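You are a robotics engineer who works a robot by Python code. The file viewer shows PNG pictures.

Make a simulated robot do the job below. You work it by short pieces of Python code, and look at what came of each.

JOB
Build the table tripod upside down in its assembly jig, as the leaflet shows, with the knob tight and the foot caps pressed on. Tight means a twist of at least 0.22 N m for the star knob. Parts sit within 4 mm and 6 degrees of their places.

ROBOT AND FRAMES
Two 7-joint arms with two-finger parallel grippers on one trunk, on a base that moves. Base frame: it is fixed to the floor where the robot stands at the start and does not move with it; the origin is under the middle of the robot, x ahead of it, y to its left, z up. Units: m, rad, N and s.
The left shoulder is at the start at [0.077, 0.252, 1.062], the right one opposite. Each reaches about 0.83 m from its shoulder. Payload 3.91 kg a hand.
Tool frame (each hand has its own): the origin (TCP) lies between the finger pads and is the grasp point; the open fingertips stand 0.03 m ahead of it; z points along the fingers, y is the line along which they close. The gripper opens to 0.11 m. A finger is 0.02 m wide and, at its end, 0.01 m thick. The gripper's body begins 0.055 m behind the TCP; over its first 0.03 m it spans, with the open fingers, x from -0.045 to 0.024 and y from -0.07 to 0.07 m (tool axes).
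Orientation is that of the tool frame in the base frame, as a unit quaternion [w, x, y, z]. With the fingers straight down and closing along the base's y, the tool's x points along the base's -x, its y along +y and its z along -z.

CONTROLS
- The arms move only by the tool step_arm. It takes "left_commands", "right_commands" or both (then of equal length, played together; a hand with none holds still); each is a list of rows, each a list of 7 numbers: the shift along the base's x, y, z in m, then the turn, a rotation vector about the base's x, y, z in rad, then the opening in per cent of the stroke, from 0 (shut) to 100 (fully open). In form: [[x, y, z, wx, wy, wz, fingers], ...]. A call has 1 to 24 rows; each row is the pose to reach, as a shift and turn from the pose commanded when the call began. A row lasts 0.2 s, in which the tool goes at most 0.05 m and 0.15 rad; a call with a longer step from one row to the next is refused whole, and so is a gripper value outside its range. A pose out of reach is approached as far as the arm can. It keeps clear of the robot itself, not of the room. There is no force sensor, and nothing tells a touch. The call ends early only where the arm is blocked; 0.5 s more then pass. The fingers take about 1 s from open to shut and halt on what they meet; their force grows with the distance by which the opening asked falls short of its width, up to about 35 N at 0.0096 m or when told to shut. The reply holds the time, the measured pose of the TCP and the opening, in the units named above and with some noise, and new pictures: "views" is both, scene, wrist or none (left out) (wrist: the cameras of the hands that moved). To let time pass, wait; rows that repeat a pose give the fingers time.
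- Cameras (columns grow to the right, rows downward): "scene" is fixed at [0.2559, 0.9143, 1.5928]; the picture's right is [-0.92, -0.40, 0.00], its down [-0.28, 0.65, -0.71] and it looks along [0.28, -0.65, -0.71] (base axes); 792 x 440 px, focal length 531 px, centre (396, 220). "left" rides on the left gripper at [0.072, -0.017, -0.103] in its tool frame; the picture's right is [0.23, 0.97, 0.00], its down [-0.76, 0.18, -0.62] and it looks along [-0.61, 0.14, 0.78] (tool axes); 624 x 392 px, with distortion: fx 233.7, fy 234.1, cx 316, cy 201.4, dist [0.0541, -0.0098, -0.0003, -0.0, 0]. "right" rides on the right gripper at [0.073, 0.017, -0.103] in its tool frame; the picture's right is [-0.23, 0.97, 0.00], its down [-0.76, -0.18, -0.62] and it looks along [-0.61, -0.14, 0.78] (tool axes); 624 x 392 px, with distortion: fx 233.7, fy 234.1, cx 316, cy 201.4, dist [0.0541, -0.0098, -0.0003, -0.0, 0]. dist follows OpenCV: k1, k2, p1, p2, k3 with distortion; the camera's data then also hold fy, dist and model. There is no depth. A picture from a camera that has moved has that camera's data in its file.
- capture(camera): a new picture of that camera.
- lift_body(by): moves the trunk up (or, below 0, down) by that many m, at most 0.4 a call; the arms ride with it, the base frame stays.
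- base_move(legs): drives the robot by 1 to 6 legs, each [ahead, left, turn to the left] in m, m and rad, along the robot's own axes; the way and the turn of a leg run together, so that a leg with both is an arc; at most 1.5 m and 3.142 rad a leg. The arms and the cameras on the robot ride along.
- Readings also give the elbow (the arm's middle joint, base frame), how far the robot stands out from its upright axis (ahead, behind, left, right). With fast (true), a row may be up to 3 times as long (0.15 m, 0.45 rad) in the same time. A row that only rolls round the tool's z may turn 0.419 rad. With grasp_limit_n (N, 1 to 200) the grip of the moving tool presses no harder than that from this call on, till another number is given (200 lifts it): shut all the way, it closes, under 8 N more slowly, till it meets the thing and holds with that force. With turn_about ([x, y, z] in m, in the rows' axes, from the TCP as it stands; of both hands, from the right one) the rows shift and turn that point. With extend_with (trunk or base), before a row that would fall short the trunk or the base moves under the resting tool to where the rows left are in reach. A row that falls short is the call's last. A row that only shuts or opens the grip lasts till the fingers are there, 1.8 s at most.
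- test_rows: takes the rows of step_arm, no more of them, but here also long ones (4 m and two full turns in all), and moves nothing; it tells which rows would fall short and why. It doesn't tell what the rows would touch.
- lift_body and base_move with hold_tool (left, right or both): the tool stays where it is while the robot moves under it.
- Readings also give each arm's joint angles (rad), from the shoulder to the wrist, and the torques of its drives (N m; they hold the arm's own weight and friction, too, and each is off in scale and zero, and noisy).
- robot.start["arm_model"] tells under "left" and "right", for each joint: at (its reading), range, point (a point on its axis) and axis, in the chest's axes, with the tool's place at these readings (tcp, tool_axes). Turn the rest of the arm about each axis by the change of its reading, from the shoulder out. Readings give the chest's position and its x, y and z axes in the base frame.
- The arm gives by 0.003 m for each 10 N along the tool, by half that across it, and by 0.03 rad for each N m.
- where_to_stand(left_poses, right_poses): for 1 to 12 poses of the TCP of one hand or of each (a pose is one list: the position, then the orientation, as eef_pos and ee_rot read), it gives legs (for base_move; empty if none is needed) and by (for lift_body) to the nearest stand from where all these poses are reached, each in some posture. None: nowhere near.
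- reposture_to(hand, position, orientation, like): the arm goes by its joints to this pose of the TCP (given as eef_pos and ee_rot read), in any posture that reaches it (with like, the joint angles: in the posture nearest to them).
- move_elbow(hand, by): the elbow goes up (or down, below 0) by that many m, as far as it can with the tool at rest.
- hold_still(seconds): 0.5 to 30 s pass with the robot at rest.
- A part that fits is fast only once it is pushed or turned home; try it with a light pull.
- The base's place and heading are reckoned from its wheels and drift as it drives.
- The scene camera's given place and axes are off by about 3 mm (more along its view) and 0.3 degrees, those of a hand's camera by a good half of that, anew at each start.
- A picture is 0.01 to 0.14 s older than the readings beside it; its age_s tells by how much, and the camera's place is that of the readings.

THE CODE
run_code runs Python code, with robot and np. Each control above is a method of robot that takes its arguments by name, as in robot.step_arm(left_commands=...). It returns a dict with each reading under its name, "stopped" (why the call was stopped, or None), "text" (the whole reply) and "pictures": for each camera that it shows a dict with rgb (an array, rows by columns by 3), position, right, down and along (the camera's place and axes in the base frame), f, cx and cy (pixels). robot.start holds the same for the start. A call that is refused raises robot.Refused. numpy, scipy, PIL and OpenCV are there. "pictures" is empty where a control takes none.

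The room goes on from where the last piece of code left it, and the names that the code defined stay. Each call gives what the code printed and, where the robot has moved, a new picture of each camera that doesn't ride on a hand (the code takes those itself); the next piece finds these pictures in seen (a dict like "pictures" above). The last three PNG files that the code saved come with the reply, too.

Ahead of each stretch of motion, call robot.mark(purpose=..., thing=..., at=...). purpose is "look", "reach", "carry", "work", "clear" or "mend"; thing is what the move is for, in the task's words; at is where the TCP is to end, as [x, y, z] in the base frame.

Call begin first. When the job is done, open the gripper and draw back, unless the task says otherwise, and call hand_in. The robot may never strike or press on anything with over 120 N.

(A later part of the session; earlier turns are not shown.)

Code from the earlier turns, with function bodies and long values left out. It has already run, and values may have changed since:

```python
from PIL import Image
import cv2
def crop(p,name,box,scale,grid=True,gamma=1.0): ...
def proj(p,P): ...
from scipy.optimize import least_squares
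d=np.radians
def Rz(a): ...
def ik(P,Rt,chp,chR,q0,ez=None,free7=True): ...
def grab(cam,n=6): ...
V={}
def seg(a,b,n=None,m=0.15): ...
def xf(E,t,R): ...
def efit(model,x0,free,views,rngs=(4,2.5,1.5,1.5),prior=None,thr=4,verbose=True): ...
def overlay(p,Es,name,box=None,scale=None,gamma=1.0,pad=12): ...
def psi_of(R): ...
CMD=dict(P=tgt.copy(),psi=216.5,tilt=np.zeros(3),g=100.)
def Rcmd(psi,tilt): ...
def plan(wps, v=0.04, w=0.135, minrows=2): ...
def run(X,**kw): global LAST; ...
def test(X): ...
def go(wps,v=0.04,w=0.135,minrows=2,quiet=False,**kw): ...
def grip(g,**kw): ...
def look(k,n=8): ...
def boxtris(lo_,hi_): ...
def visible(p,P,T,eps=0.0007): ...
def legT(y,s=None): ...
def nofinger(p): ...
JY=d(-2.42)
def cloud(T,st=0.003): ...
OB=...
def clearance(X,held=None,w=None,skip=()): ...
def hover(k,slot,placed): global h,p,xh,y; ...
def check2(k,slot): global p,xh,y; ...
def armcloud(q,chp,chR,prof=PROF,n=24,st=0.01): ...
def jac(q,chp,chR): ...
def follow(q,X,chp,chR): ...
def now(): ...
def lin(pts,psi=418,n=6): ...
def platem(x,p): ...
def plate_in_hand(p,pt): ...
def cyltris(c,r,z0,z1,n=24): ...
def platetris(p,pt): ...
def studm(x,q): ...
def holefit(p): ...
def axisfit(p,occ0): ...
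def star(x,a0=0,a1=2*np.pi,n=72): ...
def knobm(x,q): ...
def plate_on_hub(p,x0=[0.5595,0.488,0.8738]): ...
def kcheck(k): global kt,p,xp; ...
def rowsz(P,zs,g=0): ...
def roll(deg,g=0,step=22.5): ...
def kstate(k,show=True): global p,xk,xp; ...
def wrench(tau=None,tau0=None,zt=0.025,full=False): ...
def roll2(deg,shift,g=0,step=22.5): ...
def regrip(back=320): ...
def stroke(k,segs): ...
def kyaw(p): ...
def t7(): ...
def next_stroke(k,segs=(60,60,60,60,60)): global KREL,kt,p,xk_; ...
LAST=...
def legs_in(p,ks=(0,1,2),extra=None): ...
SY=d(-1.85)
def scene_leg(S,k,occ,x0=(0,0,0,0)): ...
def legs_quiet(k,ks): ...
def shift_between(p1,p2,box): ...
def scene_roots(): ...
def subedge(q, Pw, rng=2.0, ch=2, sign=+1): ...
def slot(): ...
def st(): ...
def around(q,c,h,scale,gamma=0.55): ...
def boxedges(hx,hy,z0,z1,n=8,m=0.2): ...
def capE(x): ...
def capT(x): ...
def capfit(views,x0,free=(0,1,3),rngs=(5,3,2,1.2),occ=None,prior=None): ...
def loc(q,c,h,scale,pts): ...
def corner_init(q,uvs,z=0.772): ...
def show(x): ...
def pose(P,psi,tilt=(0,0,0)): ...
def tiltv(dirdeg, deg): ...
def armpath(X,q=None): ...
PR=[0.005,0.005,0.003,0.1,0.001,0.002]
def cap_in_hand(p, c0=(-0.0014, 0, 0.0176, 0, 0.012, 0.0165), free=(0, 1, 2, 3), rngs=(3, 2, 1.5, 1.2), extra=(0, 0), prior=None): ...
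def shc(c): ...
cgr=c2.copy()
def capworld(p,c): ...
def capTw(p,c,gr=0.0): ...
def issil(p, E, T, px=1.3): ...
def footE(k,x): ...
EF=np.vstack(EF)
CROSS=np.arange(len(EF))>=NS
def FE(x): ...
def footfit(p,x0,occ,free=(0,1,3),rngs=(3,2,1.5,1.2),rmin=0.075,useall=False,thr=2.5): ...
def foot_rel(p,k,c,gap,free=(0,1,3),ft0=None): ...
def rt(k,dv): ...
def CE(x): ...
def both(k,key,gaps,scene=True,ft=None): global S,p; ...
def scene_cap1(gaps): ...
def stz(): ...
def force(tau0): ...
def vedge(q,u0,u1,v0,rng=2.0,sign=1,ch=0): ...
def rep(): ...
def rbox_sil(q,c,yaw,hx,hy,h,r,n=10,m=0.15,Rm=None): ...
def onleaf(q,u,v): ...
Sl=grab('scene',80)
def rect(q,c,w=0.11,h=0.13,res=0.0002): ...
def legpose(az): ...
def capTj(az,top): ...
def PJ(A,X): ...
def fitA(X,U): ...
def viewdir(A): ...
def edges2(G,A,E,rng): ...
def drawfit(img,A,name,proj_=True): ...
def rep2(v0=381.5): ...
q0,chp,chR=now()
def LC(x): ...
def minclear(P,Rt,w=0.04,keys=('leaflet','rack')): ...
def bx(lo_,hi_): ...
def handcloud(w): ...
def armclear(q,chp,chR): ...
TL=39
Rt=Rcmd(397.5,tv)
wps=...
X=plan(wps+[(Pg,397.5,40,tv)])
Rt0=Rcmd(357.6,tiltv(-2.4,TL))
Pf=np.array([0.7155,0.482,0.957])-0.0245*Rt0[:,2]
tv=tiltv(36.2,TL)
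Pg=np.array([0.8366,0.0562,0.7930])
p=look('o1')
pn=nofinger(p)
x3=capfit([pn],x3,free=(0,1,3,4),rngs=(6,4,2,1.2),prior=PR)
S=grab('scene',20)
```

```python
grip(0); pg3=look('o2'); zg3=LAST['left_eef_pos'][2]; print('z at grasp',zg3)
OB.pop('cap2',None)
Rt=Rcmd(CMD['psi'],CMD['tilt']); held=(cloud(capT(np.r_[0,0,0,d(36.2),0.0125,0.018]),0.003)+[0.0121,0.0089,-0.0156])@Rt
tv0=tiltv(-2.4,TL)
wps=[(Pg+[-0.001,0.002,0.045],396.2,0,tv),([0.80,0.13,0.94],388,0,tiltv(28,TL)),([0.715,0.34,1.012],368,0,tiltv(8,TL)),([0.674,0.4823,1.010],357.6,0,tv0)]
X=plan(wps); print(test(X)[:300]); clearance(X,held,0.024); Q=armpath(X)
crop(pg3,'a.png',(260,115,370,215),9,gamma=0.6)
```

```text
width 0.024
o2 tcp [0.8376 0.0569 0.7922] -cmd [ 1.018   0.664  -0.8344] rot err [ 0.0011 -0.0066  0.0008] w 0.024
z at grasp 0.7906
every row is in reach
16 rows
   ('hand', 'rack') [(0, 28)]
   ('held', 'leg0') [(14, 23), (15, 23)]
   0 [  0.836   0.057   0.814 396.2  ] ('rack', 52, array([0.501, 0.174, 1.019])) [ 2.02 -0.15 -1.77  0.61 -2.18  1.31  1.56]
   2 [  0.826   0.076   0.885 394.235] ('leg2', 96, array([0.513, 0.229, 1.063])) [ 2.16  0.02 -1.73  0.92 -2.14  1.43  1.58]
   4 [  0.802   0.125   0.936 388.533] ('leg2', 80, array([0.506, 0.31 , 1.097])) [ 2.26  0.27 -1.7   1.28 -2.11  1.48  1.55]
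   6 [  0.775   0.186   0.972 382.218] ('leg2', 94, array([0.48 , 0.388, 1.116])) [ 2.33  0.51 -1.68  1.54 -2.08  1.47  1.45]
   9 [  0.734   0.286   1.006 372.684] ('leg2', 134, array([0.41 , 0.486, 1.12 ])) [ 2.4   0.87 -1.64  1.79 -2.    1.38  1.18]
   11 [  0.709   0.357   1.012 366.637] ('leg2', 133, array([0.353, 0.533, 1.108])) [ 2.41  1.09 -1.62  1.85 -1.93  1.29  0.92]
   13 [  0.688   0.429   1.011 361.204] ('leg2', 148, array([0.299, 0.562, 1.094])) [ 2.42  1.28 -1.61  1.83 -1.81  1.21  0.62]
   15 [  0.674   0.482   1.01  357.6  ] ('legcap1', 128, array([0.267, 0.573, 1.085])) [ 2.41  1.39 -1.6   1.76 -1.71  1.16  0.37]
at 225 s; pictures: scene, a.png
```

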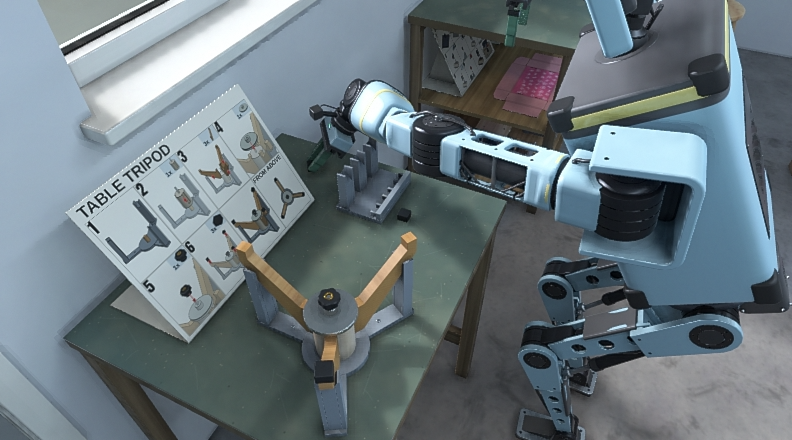

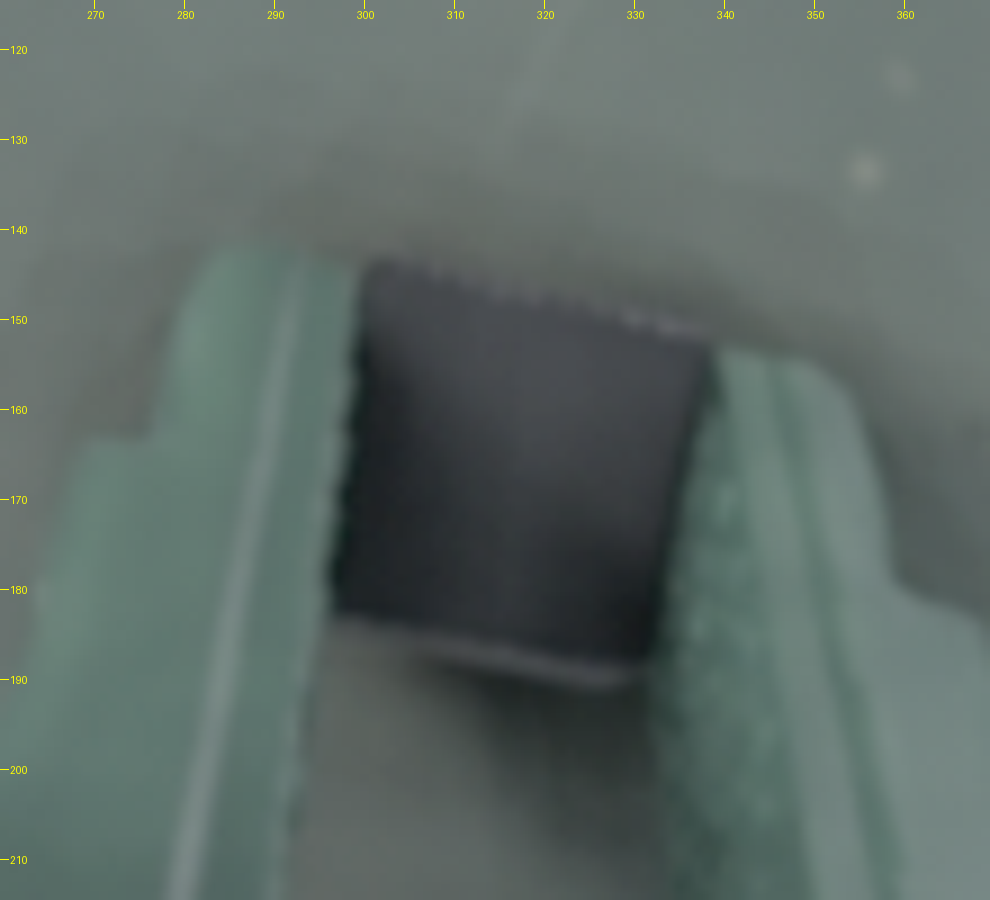

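```python
robot.mark(purpose='carry',thing='foot cap',at=[0.7005,0.4811,0.977])
go(wps)
p=look('o3'); crop(p,'a.png',(250,80,390,240),6,gamma=0.7)
S=grab('scene',30); crop(S,'b.png',(215,190,315,290),9,gamma=0.7)
```

```text
time_s: 228.4
   left_eef_pos: [0.6728, 0.4835, 1.0082]
   left_ee_rot: [0.009, 0.942, -0.02, 0.336]
   left_gripper_width: 0.0239
   left_joint angles: [2.377, 1.396, -1.581, 1.768, -1.714, 1.143, 0.368]
   left_joint torques: [11.19, -3.2, 8.78, 0.99, -0.29, -0.52, -0.09]
   left_elbow: [0.2659, 0.5716, 1.0853]
   left joints allow a turn about the tool's z of: [3.316, -2.618]
   chest position: [0.161, -0.0004, 1.075]
o3 tcp [0.6748 0.4841 1.0091] -cmd [ 0.798   1.7605 -0.9168] rot err [-0.0047 -0.005   0.0019] w 0.0239
at 228 s; pictures: scene, a.png, b.png
```

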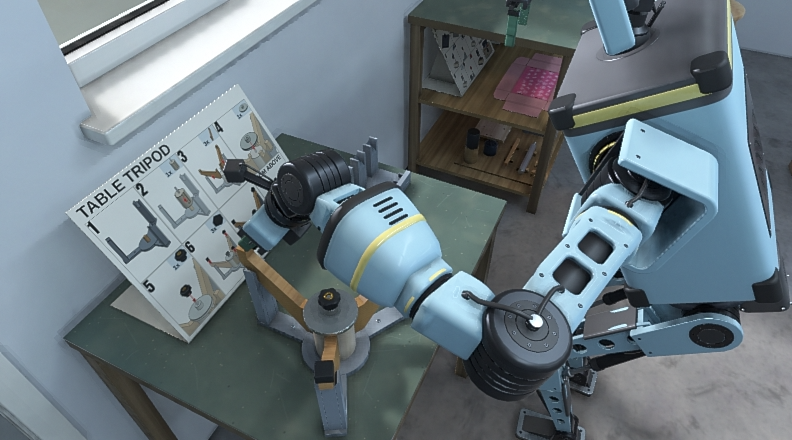

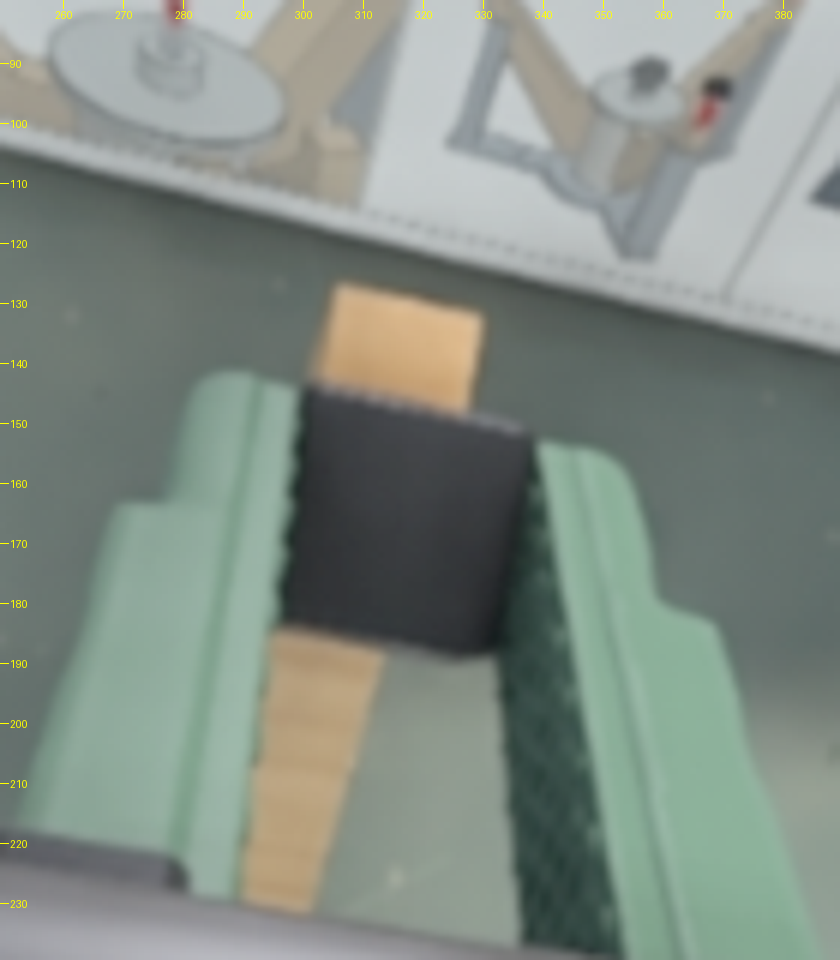

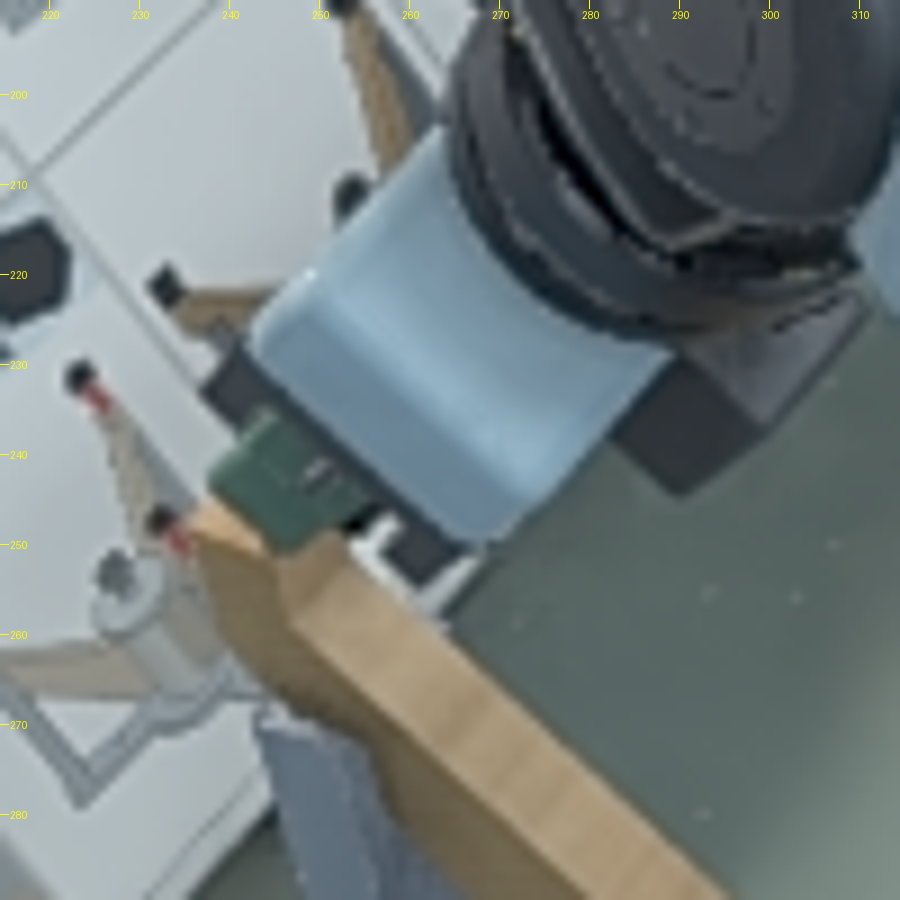

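```python
RC3=pg3['R'].T@Rz(d(36.2))            # cap axes in the tool
RC3=Rcmd(396.2,tiltv(36.2,TL)).T@Rz(d(36.2))
def cap3_fit(p,t0=None,dz=-0.0015):
    pn=nofinger(p); Rw=p['R']@RC3
    c0=p['tcp']+Rw@np.array([0.015,0,-0.0156+dz])
    def M(x): return rbox_sil(pn,c0+Rw@np.r_[x[0],x[1],x[3]],0,0.01255,0.01255,0.018,0.0012,n=12,Rm=Rw@Rz(x[2]))
    x=np.zeros(4)
    for rg in ((3,2),(1.5,1.2)):
        E,ok=M(x); L_=(E[:,3:]@Rw); ok=ok&(abs(L_[:,2])<0.5)
        x=efit(lambda x,q:M(x)[0][ok],x,[0,1,2],[pn],rngs=rg,prior=[0.004,0.004,0.05,0.002],verbose=False)
    return p['R'].T@(c0+Rw@np.r_[x[0],x[1],0]-p['tcp']),x,M(x)[0][ok]
tc3,x_,Ec=cap3_fit(p); print('cap top centre in tool',(tc3*1000).round(2),(x_*1000).round(2),np.degrees(x_[2]))
print('at grasp',(cap3_fit(pg3)[0]*1000).round(2))
def cap3w(p,gr=0.0):
    Rw=p['R']@RC3; t=p['tcp']+p['R']@tc3; return t,Rw,boxtris([-0.0125-gr,-0.0125-gr,-0.018-gr],[0.0125+gr,0.0125+gr,gr])@Rw.T+t
t,Rw,Tc=cap3w(p,0.0012)
for dg in (-0.002,0,0.002):
    gap=LAST['left_eef_pos'][2]-0.9871+dg
    xf0,E=footfit(p,np.r_[0.7155,0.4815,t[2]-0.018-gap,JY],Tc,rngs=(5,3,1.5,1.2)); dv=xf0[:3]-(t-Rw[:,2]*0.018)
    print('gap %.1f'%(gap*1e3),'foot-cap radial,tang',rt(0,dv),'foot yaw',np.degrees(xf0[3]).round(2),'cap yaw',np.degrees(np.arctan2(Rw[1,0],Rw[0,0])).round(2),'cap up',Rw[:,2].round(4))
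overlay(p,[E,Ec],'a.png',box=(275,115,350,235),gamma=0.7)
Sa=S
```

```text
cap top centre in tool [ 1.18  1.53 22.96] [ 0.36 -1.53  5.25  0.  ] 0.3010222663255892
at grasp [ 0.2  -0.2  22.16]
gap 19.1 foot-cap radial,tang [ 24.58   0.87 -19.1 ] foot yaw -2.62 cap yaw -2.29 cap up [-0.005   0.0047  1.    ]
gap 21.1 foot-cap radial,tang [ 25.25   0.61 -21.1 ] foot yaw -2.55 cap yaw -2.29 cap up [-0.005   0.0047  1.    ]
gap 23.1 foot-cap radial,tang [ 25.92   0.35 -23.1 ] foot yaw -2.47 cap yaw -2.29 cap up [-0.005   0.0047  1.    ]
at 228 s; pictures: a.png
```

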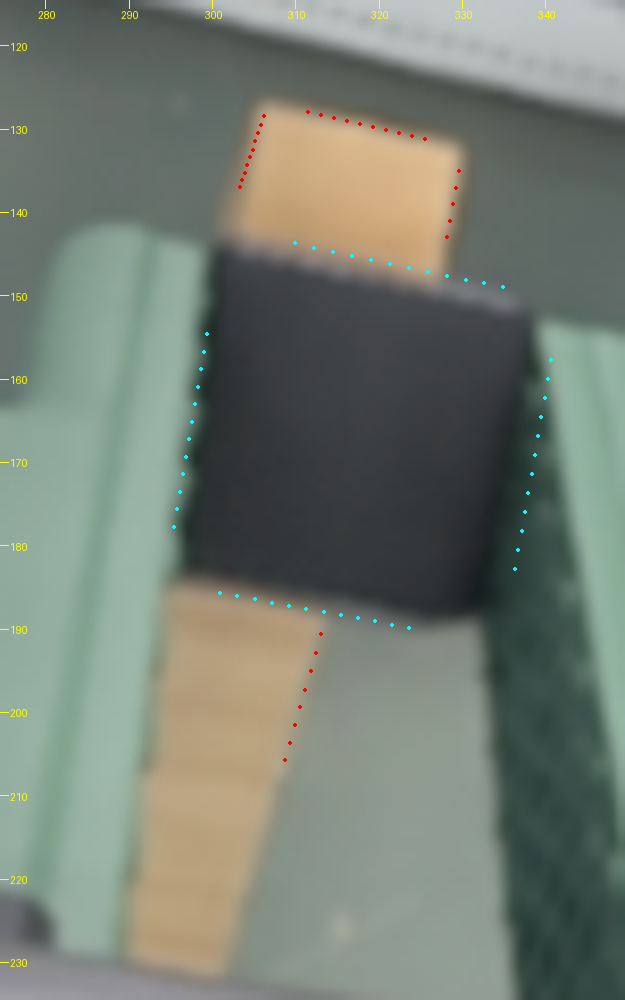

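```python
def cap3_fit(p,dz=-0.0015):
    pn=nofinger(p); Rw=p['R']@RC3
    c0=p['tcp']+Rw@np.array([0.015,-0.00035,-0.0156+dz])
    def M(x): return rbox_sil(pn,c0+Rw@np.r_[x[0],0,x[2]],0,0.01255,0.01255,0.018,0.0012,n=12,Rm=Rw@Rz(x[1]))
    x=np.zeros(3)
    for rg in ((3,2),(1.5,1.2)):
        E,ok=M(x); L_=(E[:,3:]@Rw); ok2=ok&(abs(L_[:,1])>0.9)
        x=efit(lambda x,q:M(x)[0][ok2],x,[0,1],[pn],rngs=rg,prior=[0.004,0.05,0.002],verbose=False)
    return p['R'].T@(c0+Rw@np.r_[x[0],0,0]-p['tcp']),x,M(x)[0][ok]
tc3,x_,Ec=cap3_fit(p); print('cap top centre in tool',(tc3*1000).round(2),'yaw',np.degrees(x_[1]))
print('at grasp',(cap3_fit(pg3)[0]*1000).round(2),np.degrees(cap3_fit(pg3)[1][1]))
t,Rw,Tc=cap3w(p,0.0012); gap=LAST['left_eef_pos'][2]-0.9871
xf0,E=footfit(p,np.r_[0.7155,0.4815,t[2]-0.018-gap,JY],Tc,rngs=(5,3,1.5,1.2)); dv=xf0[:3]-(t-Rw[:,2]*0.018); print(rt(0,dv),dv)
x2,E2=footfit(p,xf0,Tc,free=(0,1,2,3),rngs=(2,1.5,1.5,1.2)); print('free z',rt(0,x2[:3]-(t-Rw[:,2]*0.018)))
overlay(p,[E,Ec],'a.png',box=(275,115,350,235),gamma=0.7)
pos_a=np.array(LAST['left_eef_pos'])
```

```text
cap top centre in tool [ 0.61  0.35 22.5 ] yaw -7.200045140530484
at grasp [ 0.64  0.35 22.52] 2.3660945796550963
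[ 25.98  -0.56 -21.1 ] [ 0.0259 -0.0017 -0.0211]
free z [ 26.21  -0.65 -21.78]
at 228 s; pictures: a.png
```

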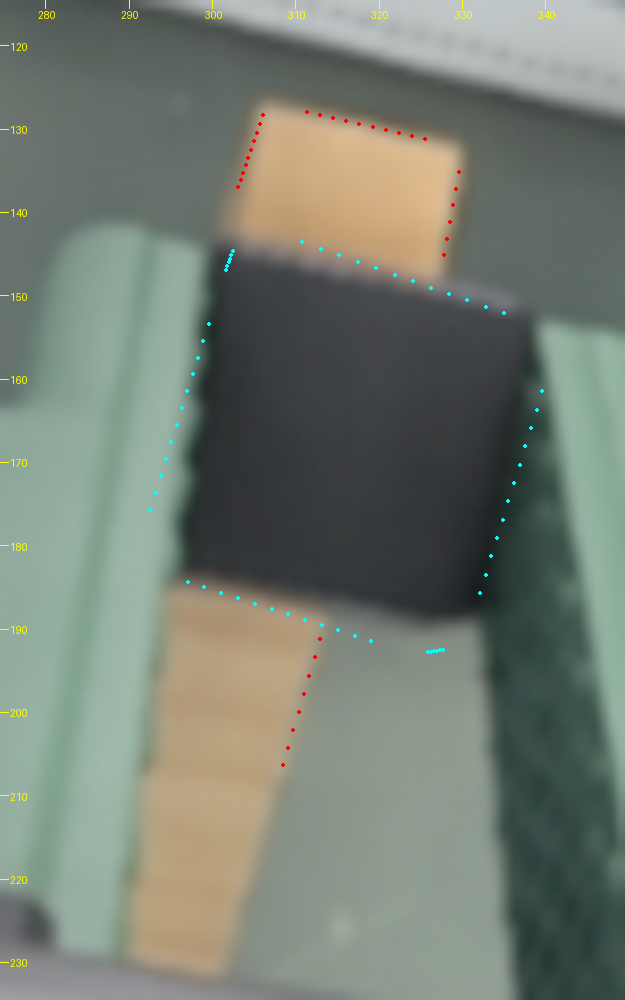

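```python
pa=p; P0=CMD['P'].copy(); Pt=P0+[0.0256,-0.0017,-0.017]; print(Pt)
go([(P0+[0.018,-0.0012,-0.005],357.5,0,tv0),(Pt,357.4,0,tv0)],v=0.015)
p=look('o4'); crop(p,'a.png',(260,110,380,240),7.5,gamma=0.7)
S=grab('scene',30); Image.fromarray(np.hstack([np.array(crop(q,'/tmp/_t.jpg',(215,215,275,280),11,gamma=0.7)) for q in (Sa,S)])).save('b.png')
print('moved by reading',((np.array(LAST['left_eef_pos'])-pos_a)*1000).round(1))
```

```text
[0.6996 0.4806 0.993 ]
   time_s: 229.5
   left_eef_pos: [0.699, 0.4818, 0.9918]
   left_ee_rot: [0.008, 0.941, -0.018, 0.337]
   left_gripper_width: 0.0239
   left_joint angles: [2.33, 1.328, -1.59, 1.686, -1.731, 1.089, 0.363]
   left_joint torques: [12.09, -2.29, 8.84, 1.08, -0.28, -0.6, -0.1]
   left_elbow: [0.2844, 0.5673, 1.0866]
   left joints allow a turn about the tool's z of: [3.316, -2.618]
   chest position: [0.1611, -0.0005, 1.075]
o4 tcp [0.7001 0.4822 0.9924] -cmd [ 0.4551  1.625  -0.6149] rot err [-0.0071 -0.0046  0.0045] w 0.0239
moved by reading [ 26.2  -1.7 -16.4]
at 229 s; pictures: scene, a.png, b.png
```

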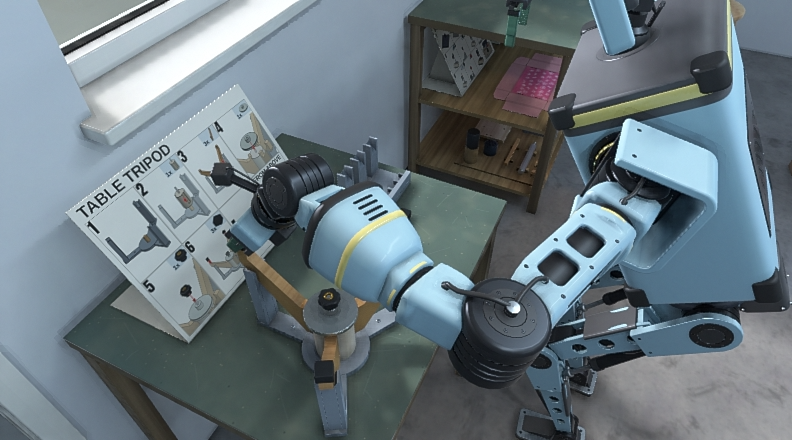

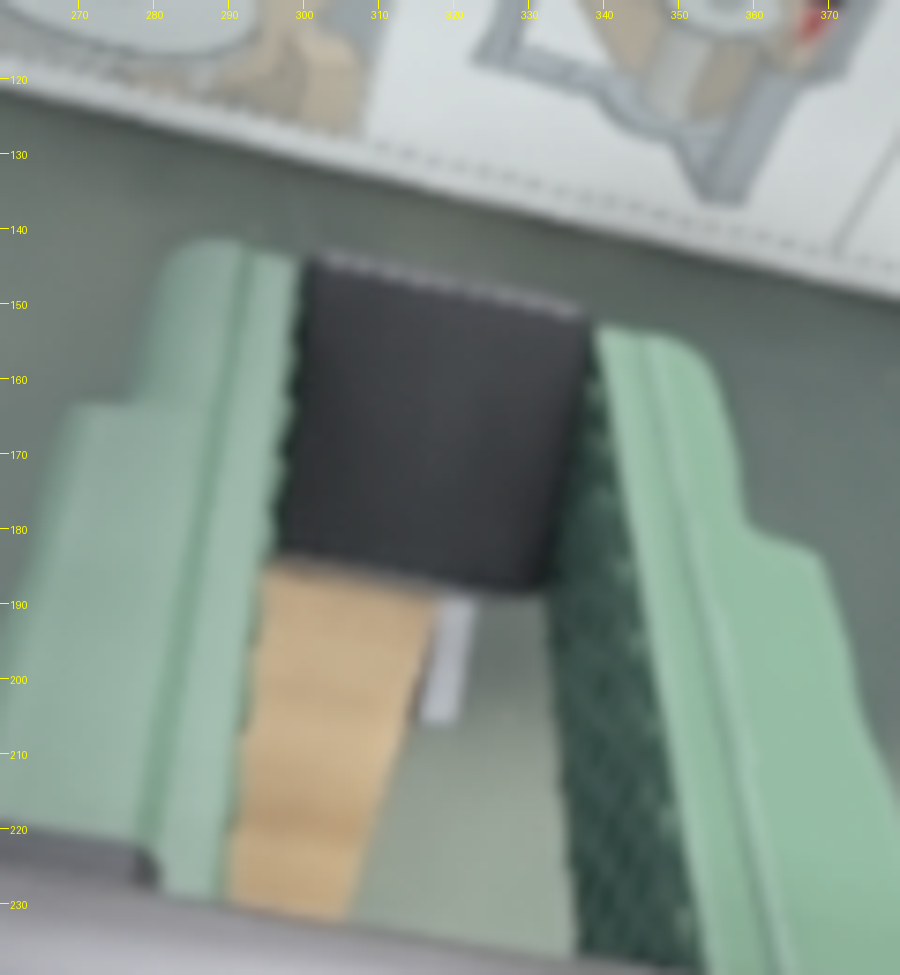

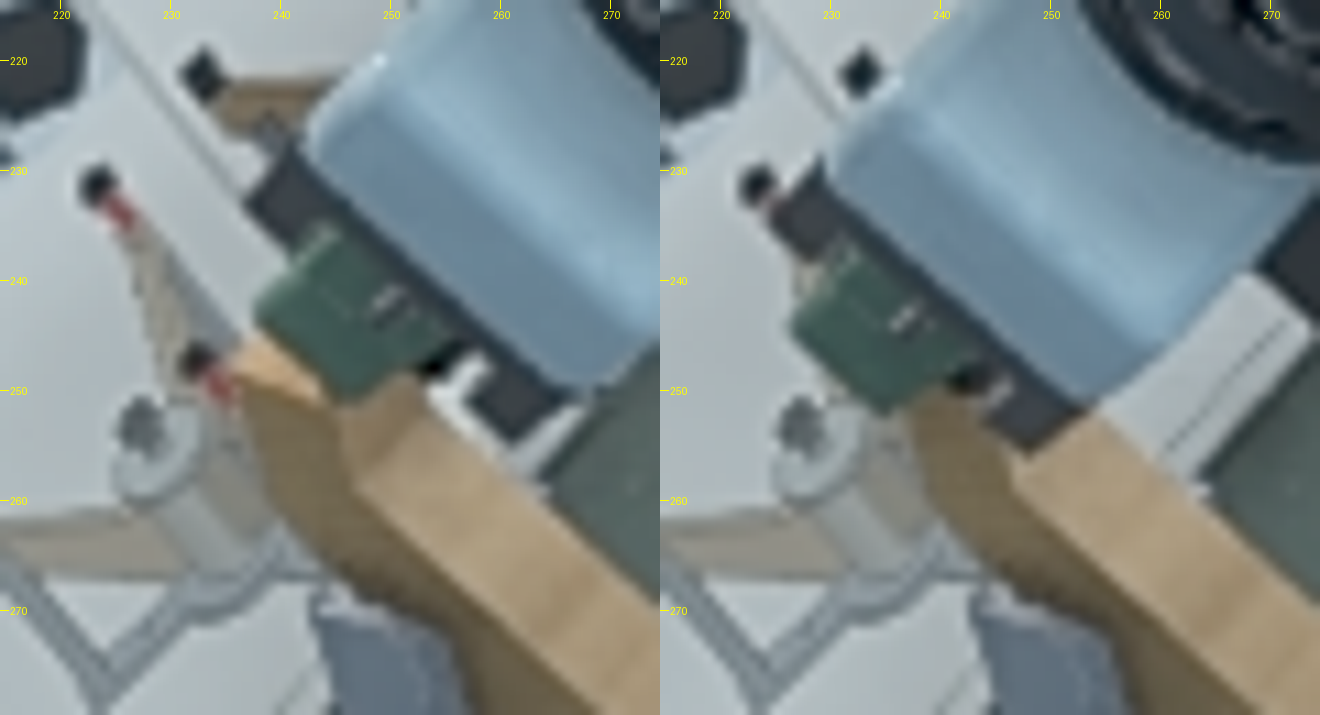

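```python
def lateral(p,gap):
    t,Rw,Tc=cap3w(p,0.0015); bot=t-Rw[:,2]*0.018
    def X_(y): return np.r_[bot[:2]+Rz(JY)[:2,1]*y[0],bot[2]-gap,xf0[3]+(psi_of(p['R'])-psi_of(pa['R']))*0]
    y=np.zeros(1)
    for rg in ((4,3),(1.5,1.2)):
        E=FE(X_(y)); T=legT(footE(0,X_(y))); sel=visible(p,E[:,:3],np.vstack([T,Tc]))&(EF[:,0]>0.075)&(EF[:,1]<0)&~CROSS&(abs(EF[:,2]-(0.0637-(0.1177-EF[:,0])*0.867))<0.002)
        y=efit(lambda y,q:FE(X_(y))[sel],y,[0],[p],rngs=rg,verbose=False)
    return y[0]*1e3,FE(X_(y))[sel]
gap=LAST['left_eef_pos'][2]-0.9871
yl,E=lateral(p,gap); print('gap',gap,'foot-cap tang',yl)
overlay(p,[E],'a.png',box=(275,140,350,235),gamma=0.7)
# scene travel of the gripper's side face
a=Sa['f32'][228:250,244:268].astype(np.float32); res_=cv2.matchTemplate(cv2.resize(S['f32'][220:262,222:266].astype(np.float32),None,fx=10,fy=10,interpolation=cv2.INTER_CUBIC),cv2.resize(Sa['f32'][232:246,243:260].astype(np.float32),None,fx=10,fy=10,interpolation=cv2.INTER_CUBIC),cv2.TM_SQDIFF)
mn=np.unravel_index(res_.argmin(),res_.shape); sh=np.array([222+mn[1]/10-243,220+mn[0]/10-232]); print('scene shift',sh)
Q0=pa['tcp']+pa['R']@np.array([0,-0.045,-0.05]); print(proj(S,Q0[None]))
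for dy in (-0.0017,):
    r_=least_squares(lambda v:(proj(S,(Q0+[v[0],dy,v[1]])[None])-proj(S,Q0[None]))[0]-sh,[0.025,-0.016]); print('dx,dz',(r_.x*1e3).round(1))
```

```text
gap 0.0047000000000000375 foot-cap tang 0.27409278203959203
scene shift [-12.7   1.7]
[[251.2611 238.2505]]
dx,dz [ 26.8 -16.8]
at 229 s; pictures: a.png
```

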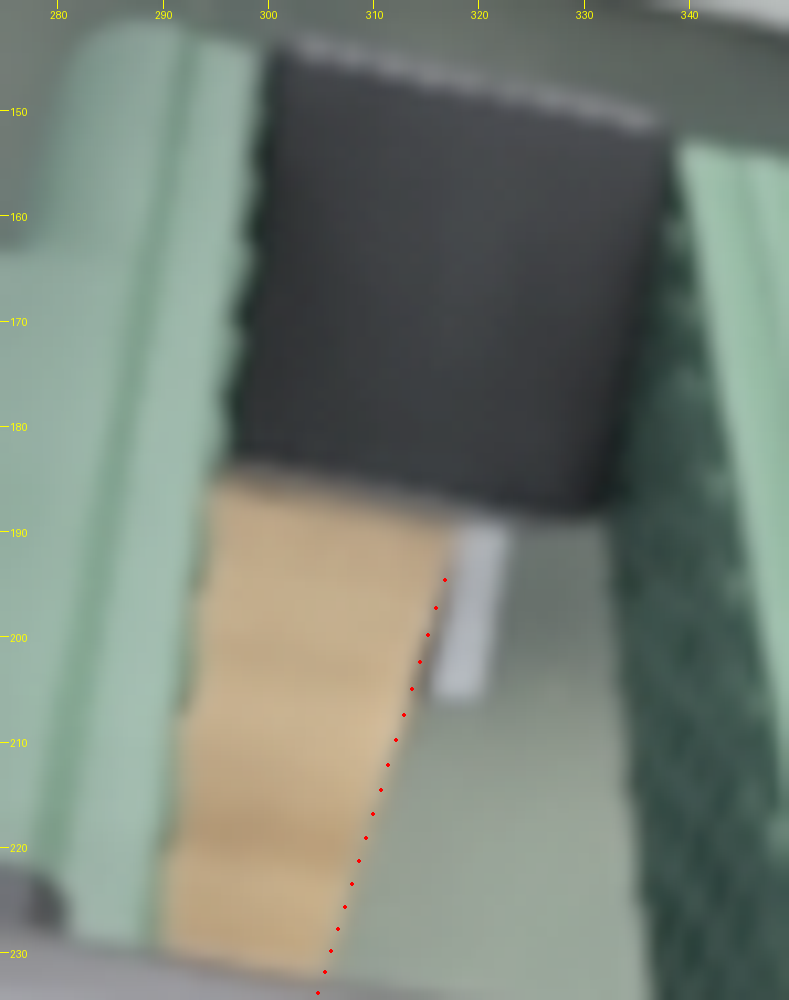

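```python
robot.mark(purpose='work',thing='foot cap',at=[0.699,0.482,0.977])
tau1=np.array(LAST['left_joint torques']); P1=CMD['P'][:2]+[-0.0005,0.0002]
def rz(P,zs,g=0): return np.array([np.r_[P[:2],z,CMD['psi'],g,CMD['tilt']] for z in zs])
def rep3(): z=CMD['P'][2]; print('cmd %.4f'%z,'pos',LAST['left_eef_pos'],'lag %.1f'%((LAST['left_eef_pos'][2]-z)*1e3),'F',force(tau1),'w',LAST['left_gripper_width'])
run(rz(P1,(0.990,0.9865,0.983))); rep3()
p=look('o5'); print('cap in hand',shift_between(V['o4'],p,(303,142,333,186)))
crop(p,'a.png',(260,110,380,240),7.5,gamma=0.7)
```

```text
cmd 0.9830 pos [0.699, 0.4808, 0.9859] lag 2.9 F [ 0.  -1.3 -9.1] w 0.0239
o5 tcp [0.7021 0.4813 0.9884] -cmd [3.0095 0.5018 5.3752] rot err [-0.001  -0.0145  0.0054] w 0.0239
cap in hand (np.float32(0.144), array([-0.16, -0.04], dtype=float32))
at 230 s; pictures: scene, a.png
```

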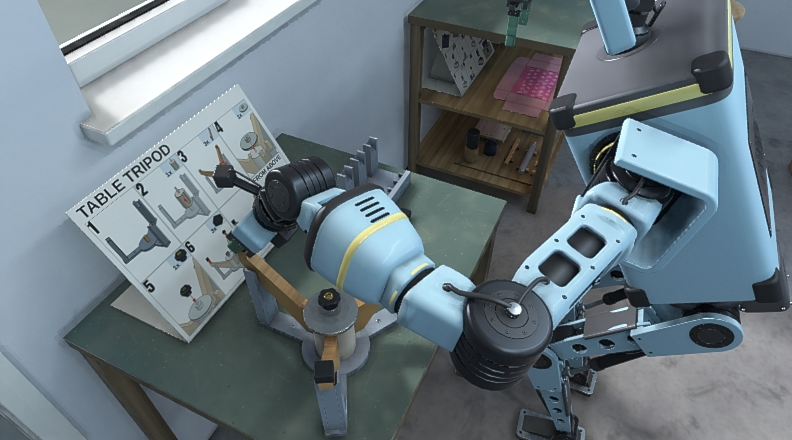

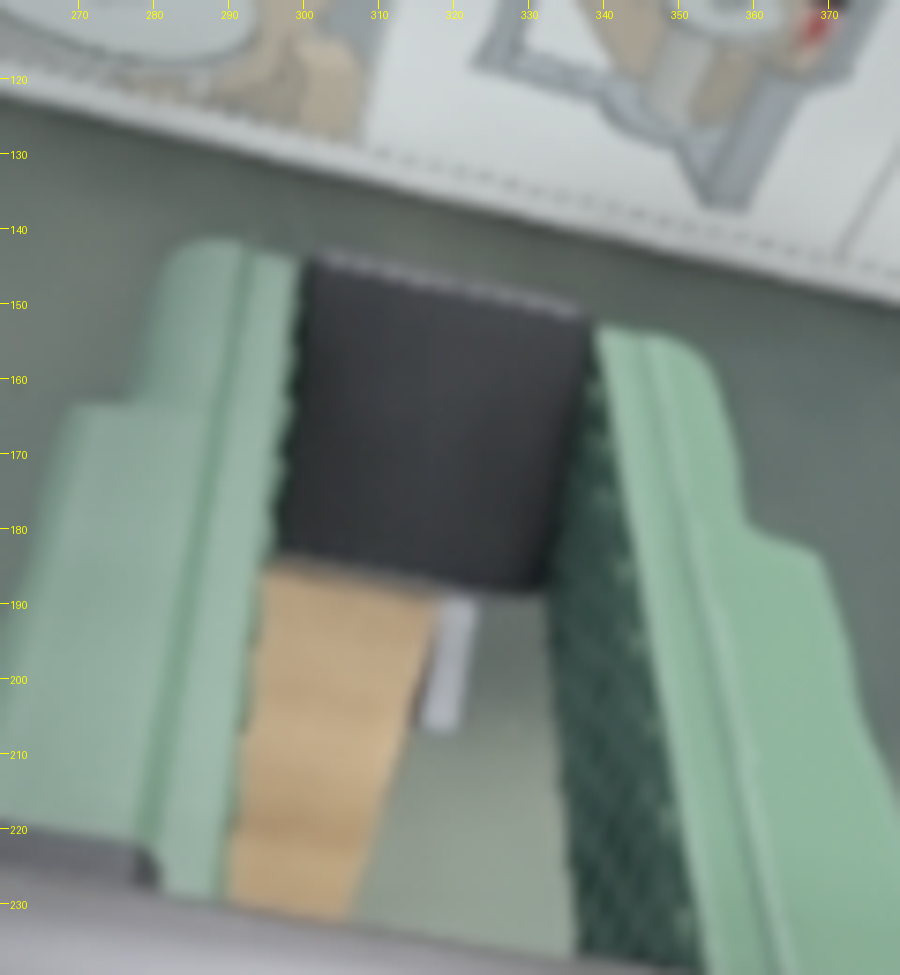

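```python
yl,E=lateral(p,0.0); print('foot-cap tang now',yl)
print('same measure in the first picture',lateral(pa,0.0223)[0] if False else '')
S5=grab('scene',40)
def sshift(Sx):
    res_=cv2.matchTemplate(cv2.resize(Sx['f32'][220:266,222:266].astype(np.float32),None,fx=10,fy=10,interpolation=cv2.INTER_CUBIC),cv2.resize(S['f32'][238:249,231:242].astype(np.float32),None,fx=10,fy=10,interpolation=cv2.INTER_CUBIC),cv2.TM_SQDIFF)
    mn=np.unravel_index(res_.argmin(),res_.shape); return np.array([222+mn[1]/10-231,220+mn[0]/10-238])
print('scene shift since o4',sshift(S5))
# foot 0 in the scene picture with the foot in plain view, and the cap's expected outline
Sf=Sl
xs0,Es=footfit(seen['scene'] if False else Sa,np.r_[0.7145,0.483,0.9535,SY],boxtris([-0.03,-0.06,-0.1],[0.03,0.06,0.033])@pa['R'].T+pa['tcp'],rngs=(2,1.5,1,1),rmin=0.09,useall=True); print(xs0)
Ecap=capE(np.r_[xs0[:2],0.9535+0.018,SY,0.0125,0.018])
overlay(S5,[Es,Ecap[visible(S5,Ecap[:,:3],capT(np.r_[xs0[:2],0.9535+0.018,SY,0.0125,0.018]),eps=0.0005)]],'b.png',box=(222,232,262,272),scale=24,gamma=0.6)
crop(S5,'a.png',(222,232,262,272),24,gamma=0.6)
```

```text
foot-cap tang now 0.9190425666958026
same measure in the first picture 
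scene shift since o4 [1.2 1.6]
[ 0.7138  0.4825  0.9535 -0.0689]
at 230 s; pictures: b.png, a.png
```

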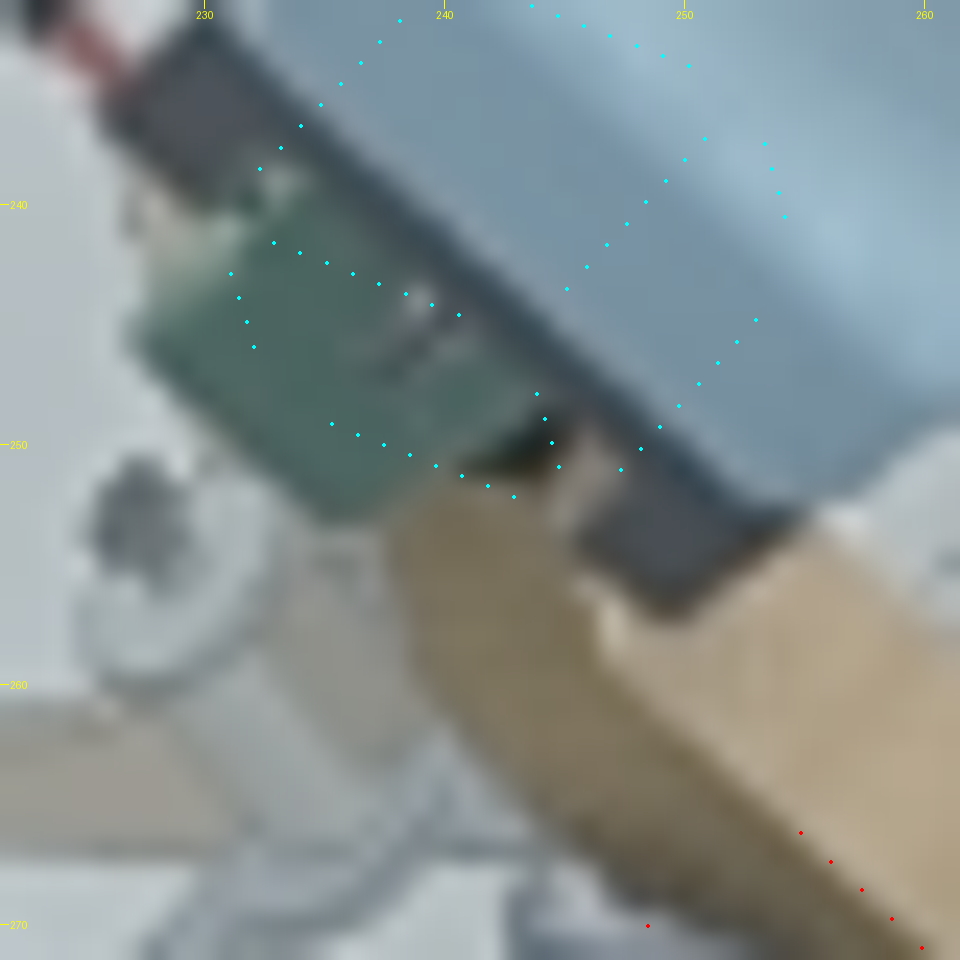

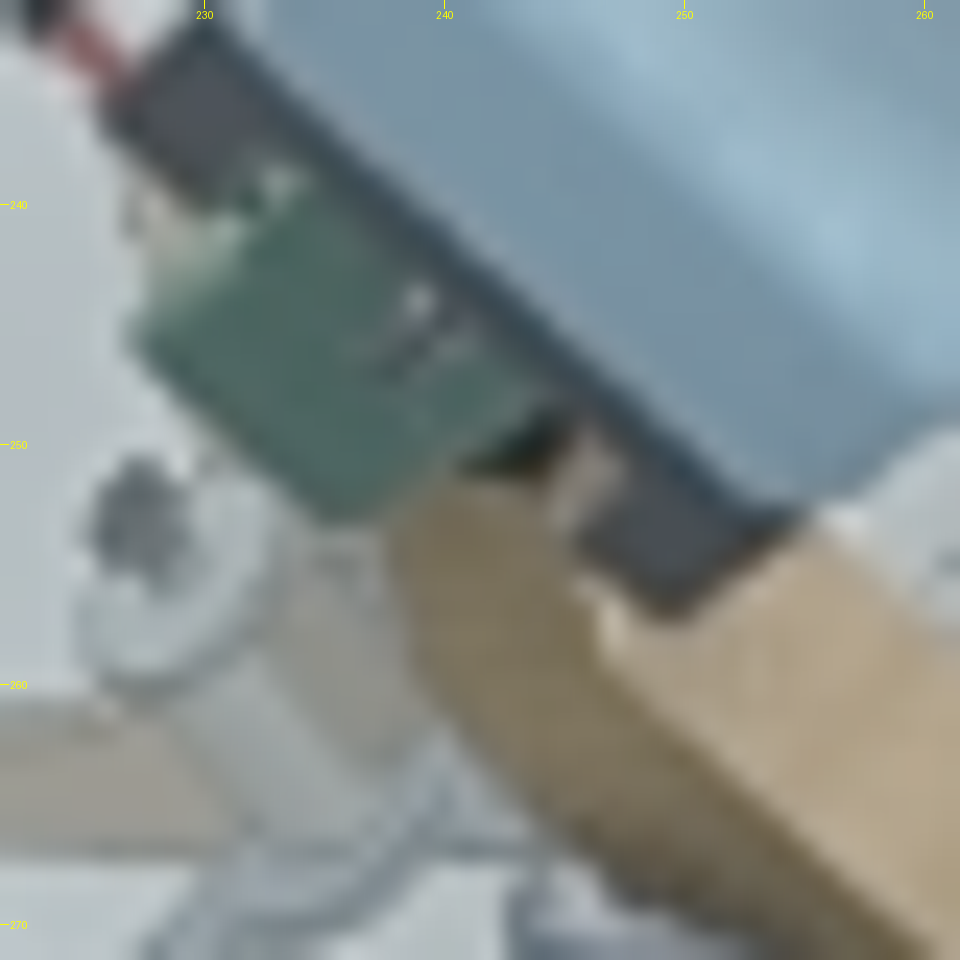

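```python
Q1=V['o4']['tcp']+V['o4']['R']@np.array([0,-0.025,0.005])
def travel(Sx,dy): 
    sh=sshift(Sx); r_=least_squares(lambda v:(proj(S,(Q1+[v[0],dy,v[1]])[None])-proj(S,Q1[None]))[0]-sh,[0,0]); return (r_.x*1e3).round(1)
print('dx,dz since o4',travel(S5,-0.00065))
robot.mark(purpose='mend',thing='foot cap',at=[0.699,0.482,0.977])
P1=CMD['P'][:2]+[0.0001,0.0014]
run(np.array([np.r_[CMD['P'][:2],0.9875,CMD['psi'],0,CMD['tilt']],np.r_[P1,0.9895,CMD['psi'],0,CMD['tilt']]])); rep3()
p=look('o6'); yl,E=lateral(p,LAST['left_eef_pos'][2]-0.9862); print('foot-cap tang now',yl)
S6=grab('scene',30); print('dx,dz since o4',travel(S6,(0.27-yl)*1e-3))
```

```text
dx,dz since o4 [-0.7 -4. ]
cmd 0.9895 pos [0.7002, 0.4833, 0.9887] lag -0.8 F [ 0.7  1.1 -0.2] w 0.0239
o6 tcp [0.7021 0.4828 0.9882] -cmd [ 2.9006  0.6315 -1.266 ] rot err [ 0.0001 -0.0017  0.005 ] w 0.0239
foot-cap tang now -0.14559628807707542
dx,dz since o4 [-0.2 -2.7]
at 231 s; pictures: scene
```

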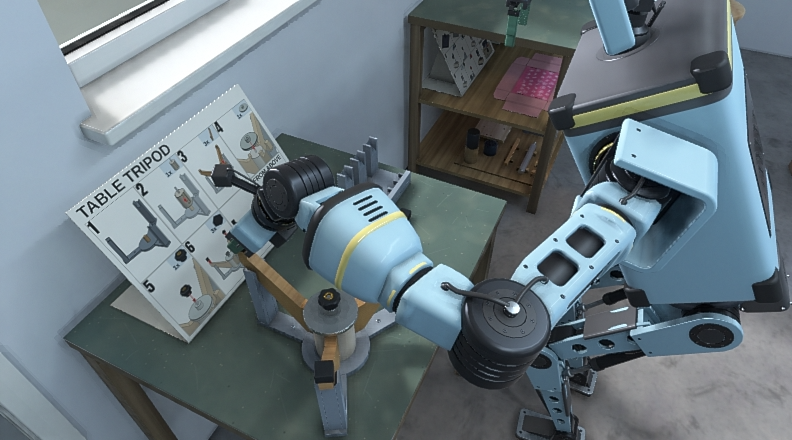

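```python
robot.mark(purpose='work',thing='foot cap',at=[0.699,0.482,0.977])
P1=CMD['P'][:2]+[-0.0002,0.0003]
run(rz(P1,(0.987,0.9835))); rep3()
p=look('o7'); yl,E=lateral(p,LAST['left_eef_pos'][2]-0.987); print('foot-cap tang now',yl)
S7=grab('scene',30); print('dx,dz since o4',travel(S7,(0.27-yl)*1e-3))
```

```text
cmd 0.9835 pos [0.6998, 0.4825, 0.9888] lag 5.3 F [-1.4  0.4 -7.4] w 0.0239
o7 tcp [0.7003 0.4827 0.9889] -cmd [1.3217 0.1972 5.3854] rot err [-0.0035 -0.0113  0.0062] w 0.0239
foot-cap tang now -0.9798544992003206
dx,dz since o4 [-1.2 -3.3]
at 232 s; pictures: scene
```

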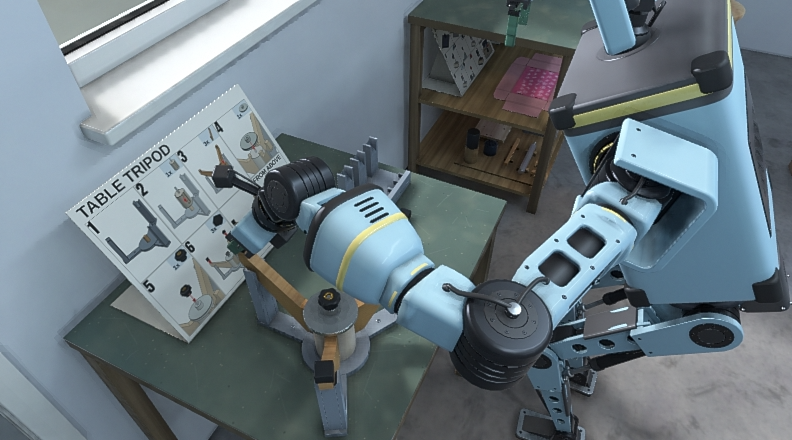

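```python
def nominal(p):
    # same picture, with the camera put at the commanded pose plus the measured pitch kept out of the noise
    return p
# cheek top (right-hand cheek as seen) in leg coordinates relative to the foot's top centre
def cheekE(xf_,c,sg):
    rin,rout,yo,zc=c
    E=np.vstack([seg([rin,sg*(yo-0.0035),zc],[rin,sg*(yo-0.001),zc],5,0.0),seg([rout,sg*(yo-0.0035),zc],[rout,sg*(yo-0.001),zc],5,0.0),seg([rin,sg*yo,zc],[rout,sg*yo,zc],10,0.15)])
    return xf(E,np.array(xf_[:3]),Rz(xf_[3]))
q=V['n3']; cc1=cgr.copy(); dv,yw,E,xf1=foot_rel(q,1,cc1,0.0233)
c0=np.array([0.1323-0.1562,0.154-0.1562,0.0175,0.919-0.9538])
overlay(q,[E,cheekE(xf1,c0,1),cheekE(xf1,c0,-1)],'a.png',box=(290,85,355,150),gamma=0.8)
t,Rw,Tc=cap3w(p,0.0015); bot=t-Rw[:,2]*0.018; xn=np.r_[bot,xf0[3]]
overlay(p,[FE(xn)[(EF[:,1]<0)&~CROSS&(EF[:,0]>0.075)],cheekE(xn,c0,-1)],'b.png',box=(290,170,340,220),gamma=0.8)
L=[]
for k,q in V.items():
    tg=np.array([0.705,0.482,0.93]); dv=tg-np.array(q['position']); z=dv@np.array(q['along'])
    if z<0.03: continue
    uv=proj(q,tg[None])[0]
    if 20<uv[0]<600 and 20<uv[1]<195: L.append((round(float(z),3),k,uv.round(0).tolist()))
L.sort(); print(L[:25])
```

```text
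[(0.033, 'k1', [345.0, 105.0]), (0.122, 'e5', [599.0, 91.0]), (0.184, 'o5', [305.0, 190.0]), (0.184, 'o6', [307.0, 189.0]), (0.185, 'o7', [307.0, 188.0]), (0.188, 'o4', [306.0, 187.0]), (0.205, 'o3', [310.0, 160.0])]
at 232 s; pictures: a.png, b.png
```

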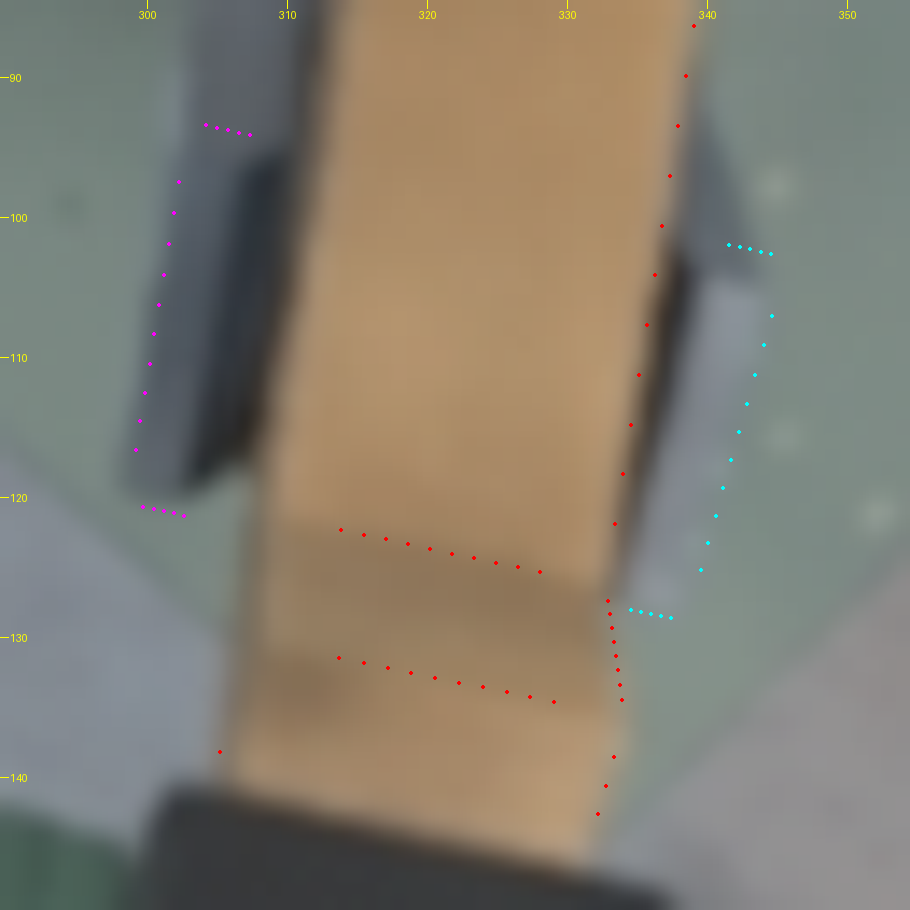

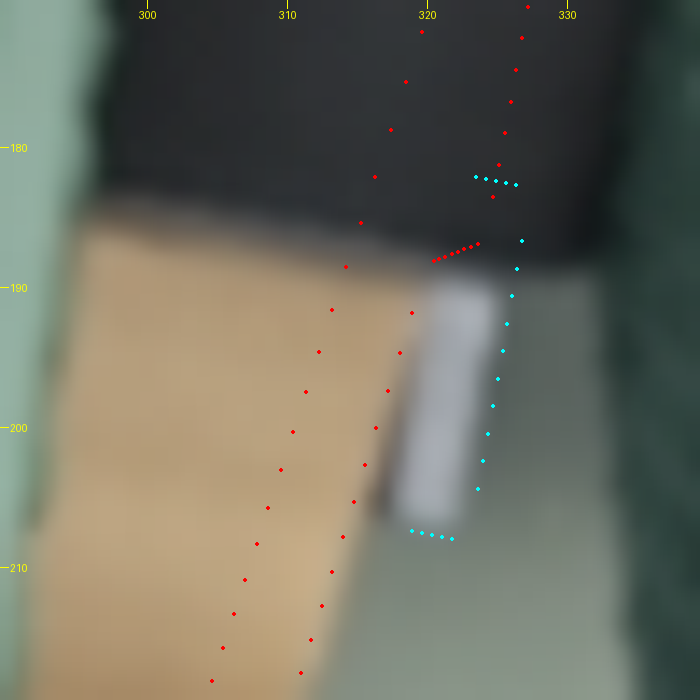

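```python
print(CMD['P'])
P1=np.array([0.6983,0.48175])
run(np.array([np.r_[(CMD['P'][:2]+P1)/2,0.989,CMD['psi'],0,CMD['tilt']],np.r_[P1,0.9895,CMD['psi'],0,CMD['tilt']],np.r_[P1,0.987,CMD['psi'],0,CMD['tilt']],np.r_[P1,0.9835,CMD['psi'],0,CMD['tilt']]])); rep3()
p=look('o8'); yl,E=lateral(p,0.0); print('foot-cap tang (if on the rim)',yl)
S8=grab('scene',30); print('dx,dz since o4',travel(S8,(0.41-yl)*1e-3))
t,Rw,Tc=cap3w(p,0.0015); bot=t-Rw[:,2]*0.018; xn=np.r_[bot,xf0[3]]
overlay(p,[FE(xn)[(EF[:,1]<0)&~CROSS&(EF[:,0]>0.075)],cheekE(xn,c0,-1)],'b.png',box=(290,170,340,220),gamma=0.8)
```

```text
[0.699  0.4825 0.9835]
cmd 0.9835 pos [0.6974, 0.4821, 0.9829] lag -0.6 F [ 0.3  0.6 -0.3] w 0.0239
o8 tcp [0.699  0.4814 0.9848] -cmd [ 0.6724 -0.3144  1.2794] rot err [-0.0023 -0.0021  0.0057] w 0.0239
foot-cap tang (if on the rim) -0.5754852698805427
dx,dz since o4 [-2.6 -7.7]
at 233 s; pictures: scene, b.png
```

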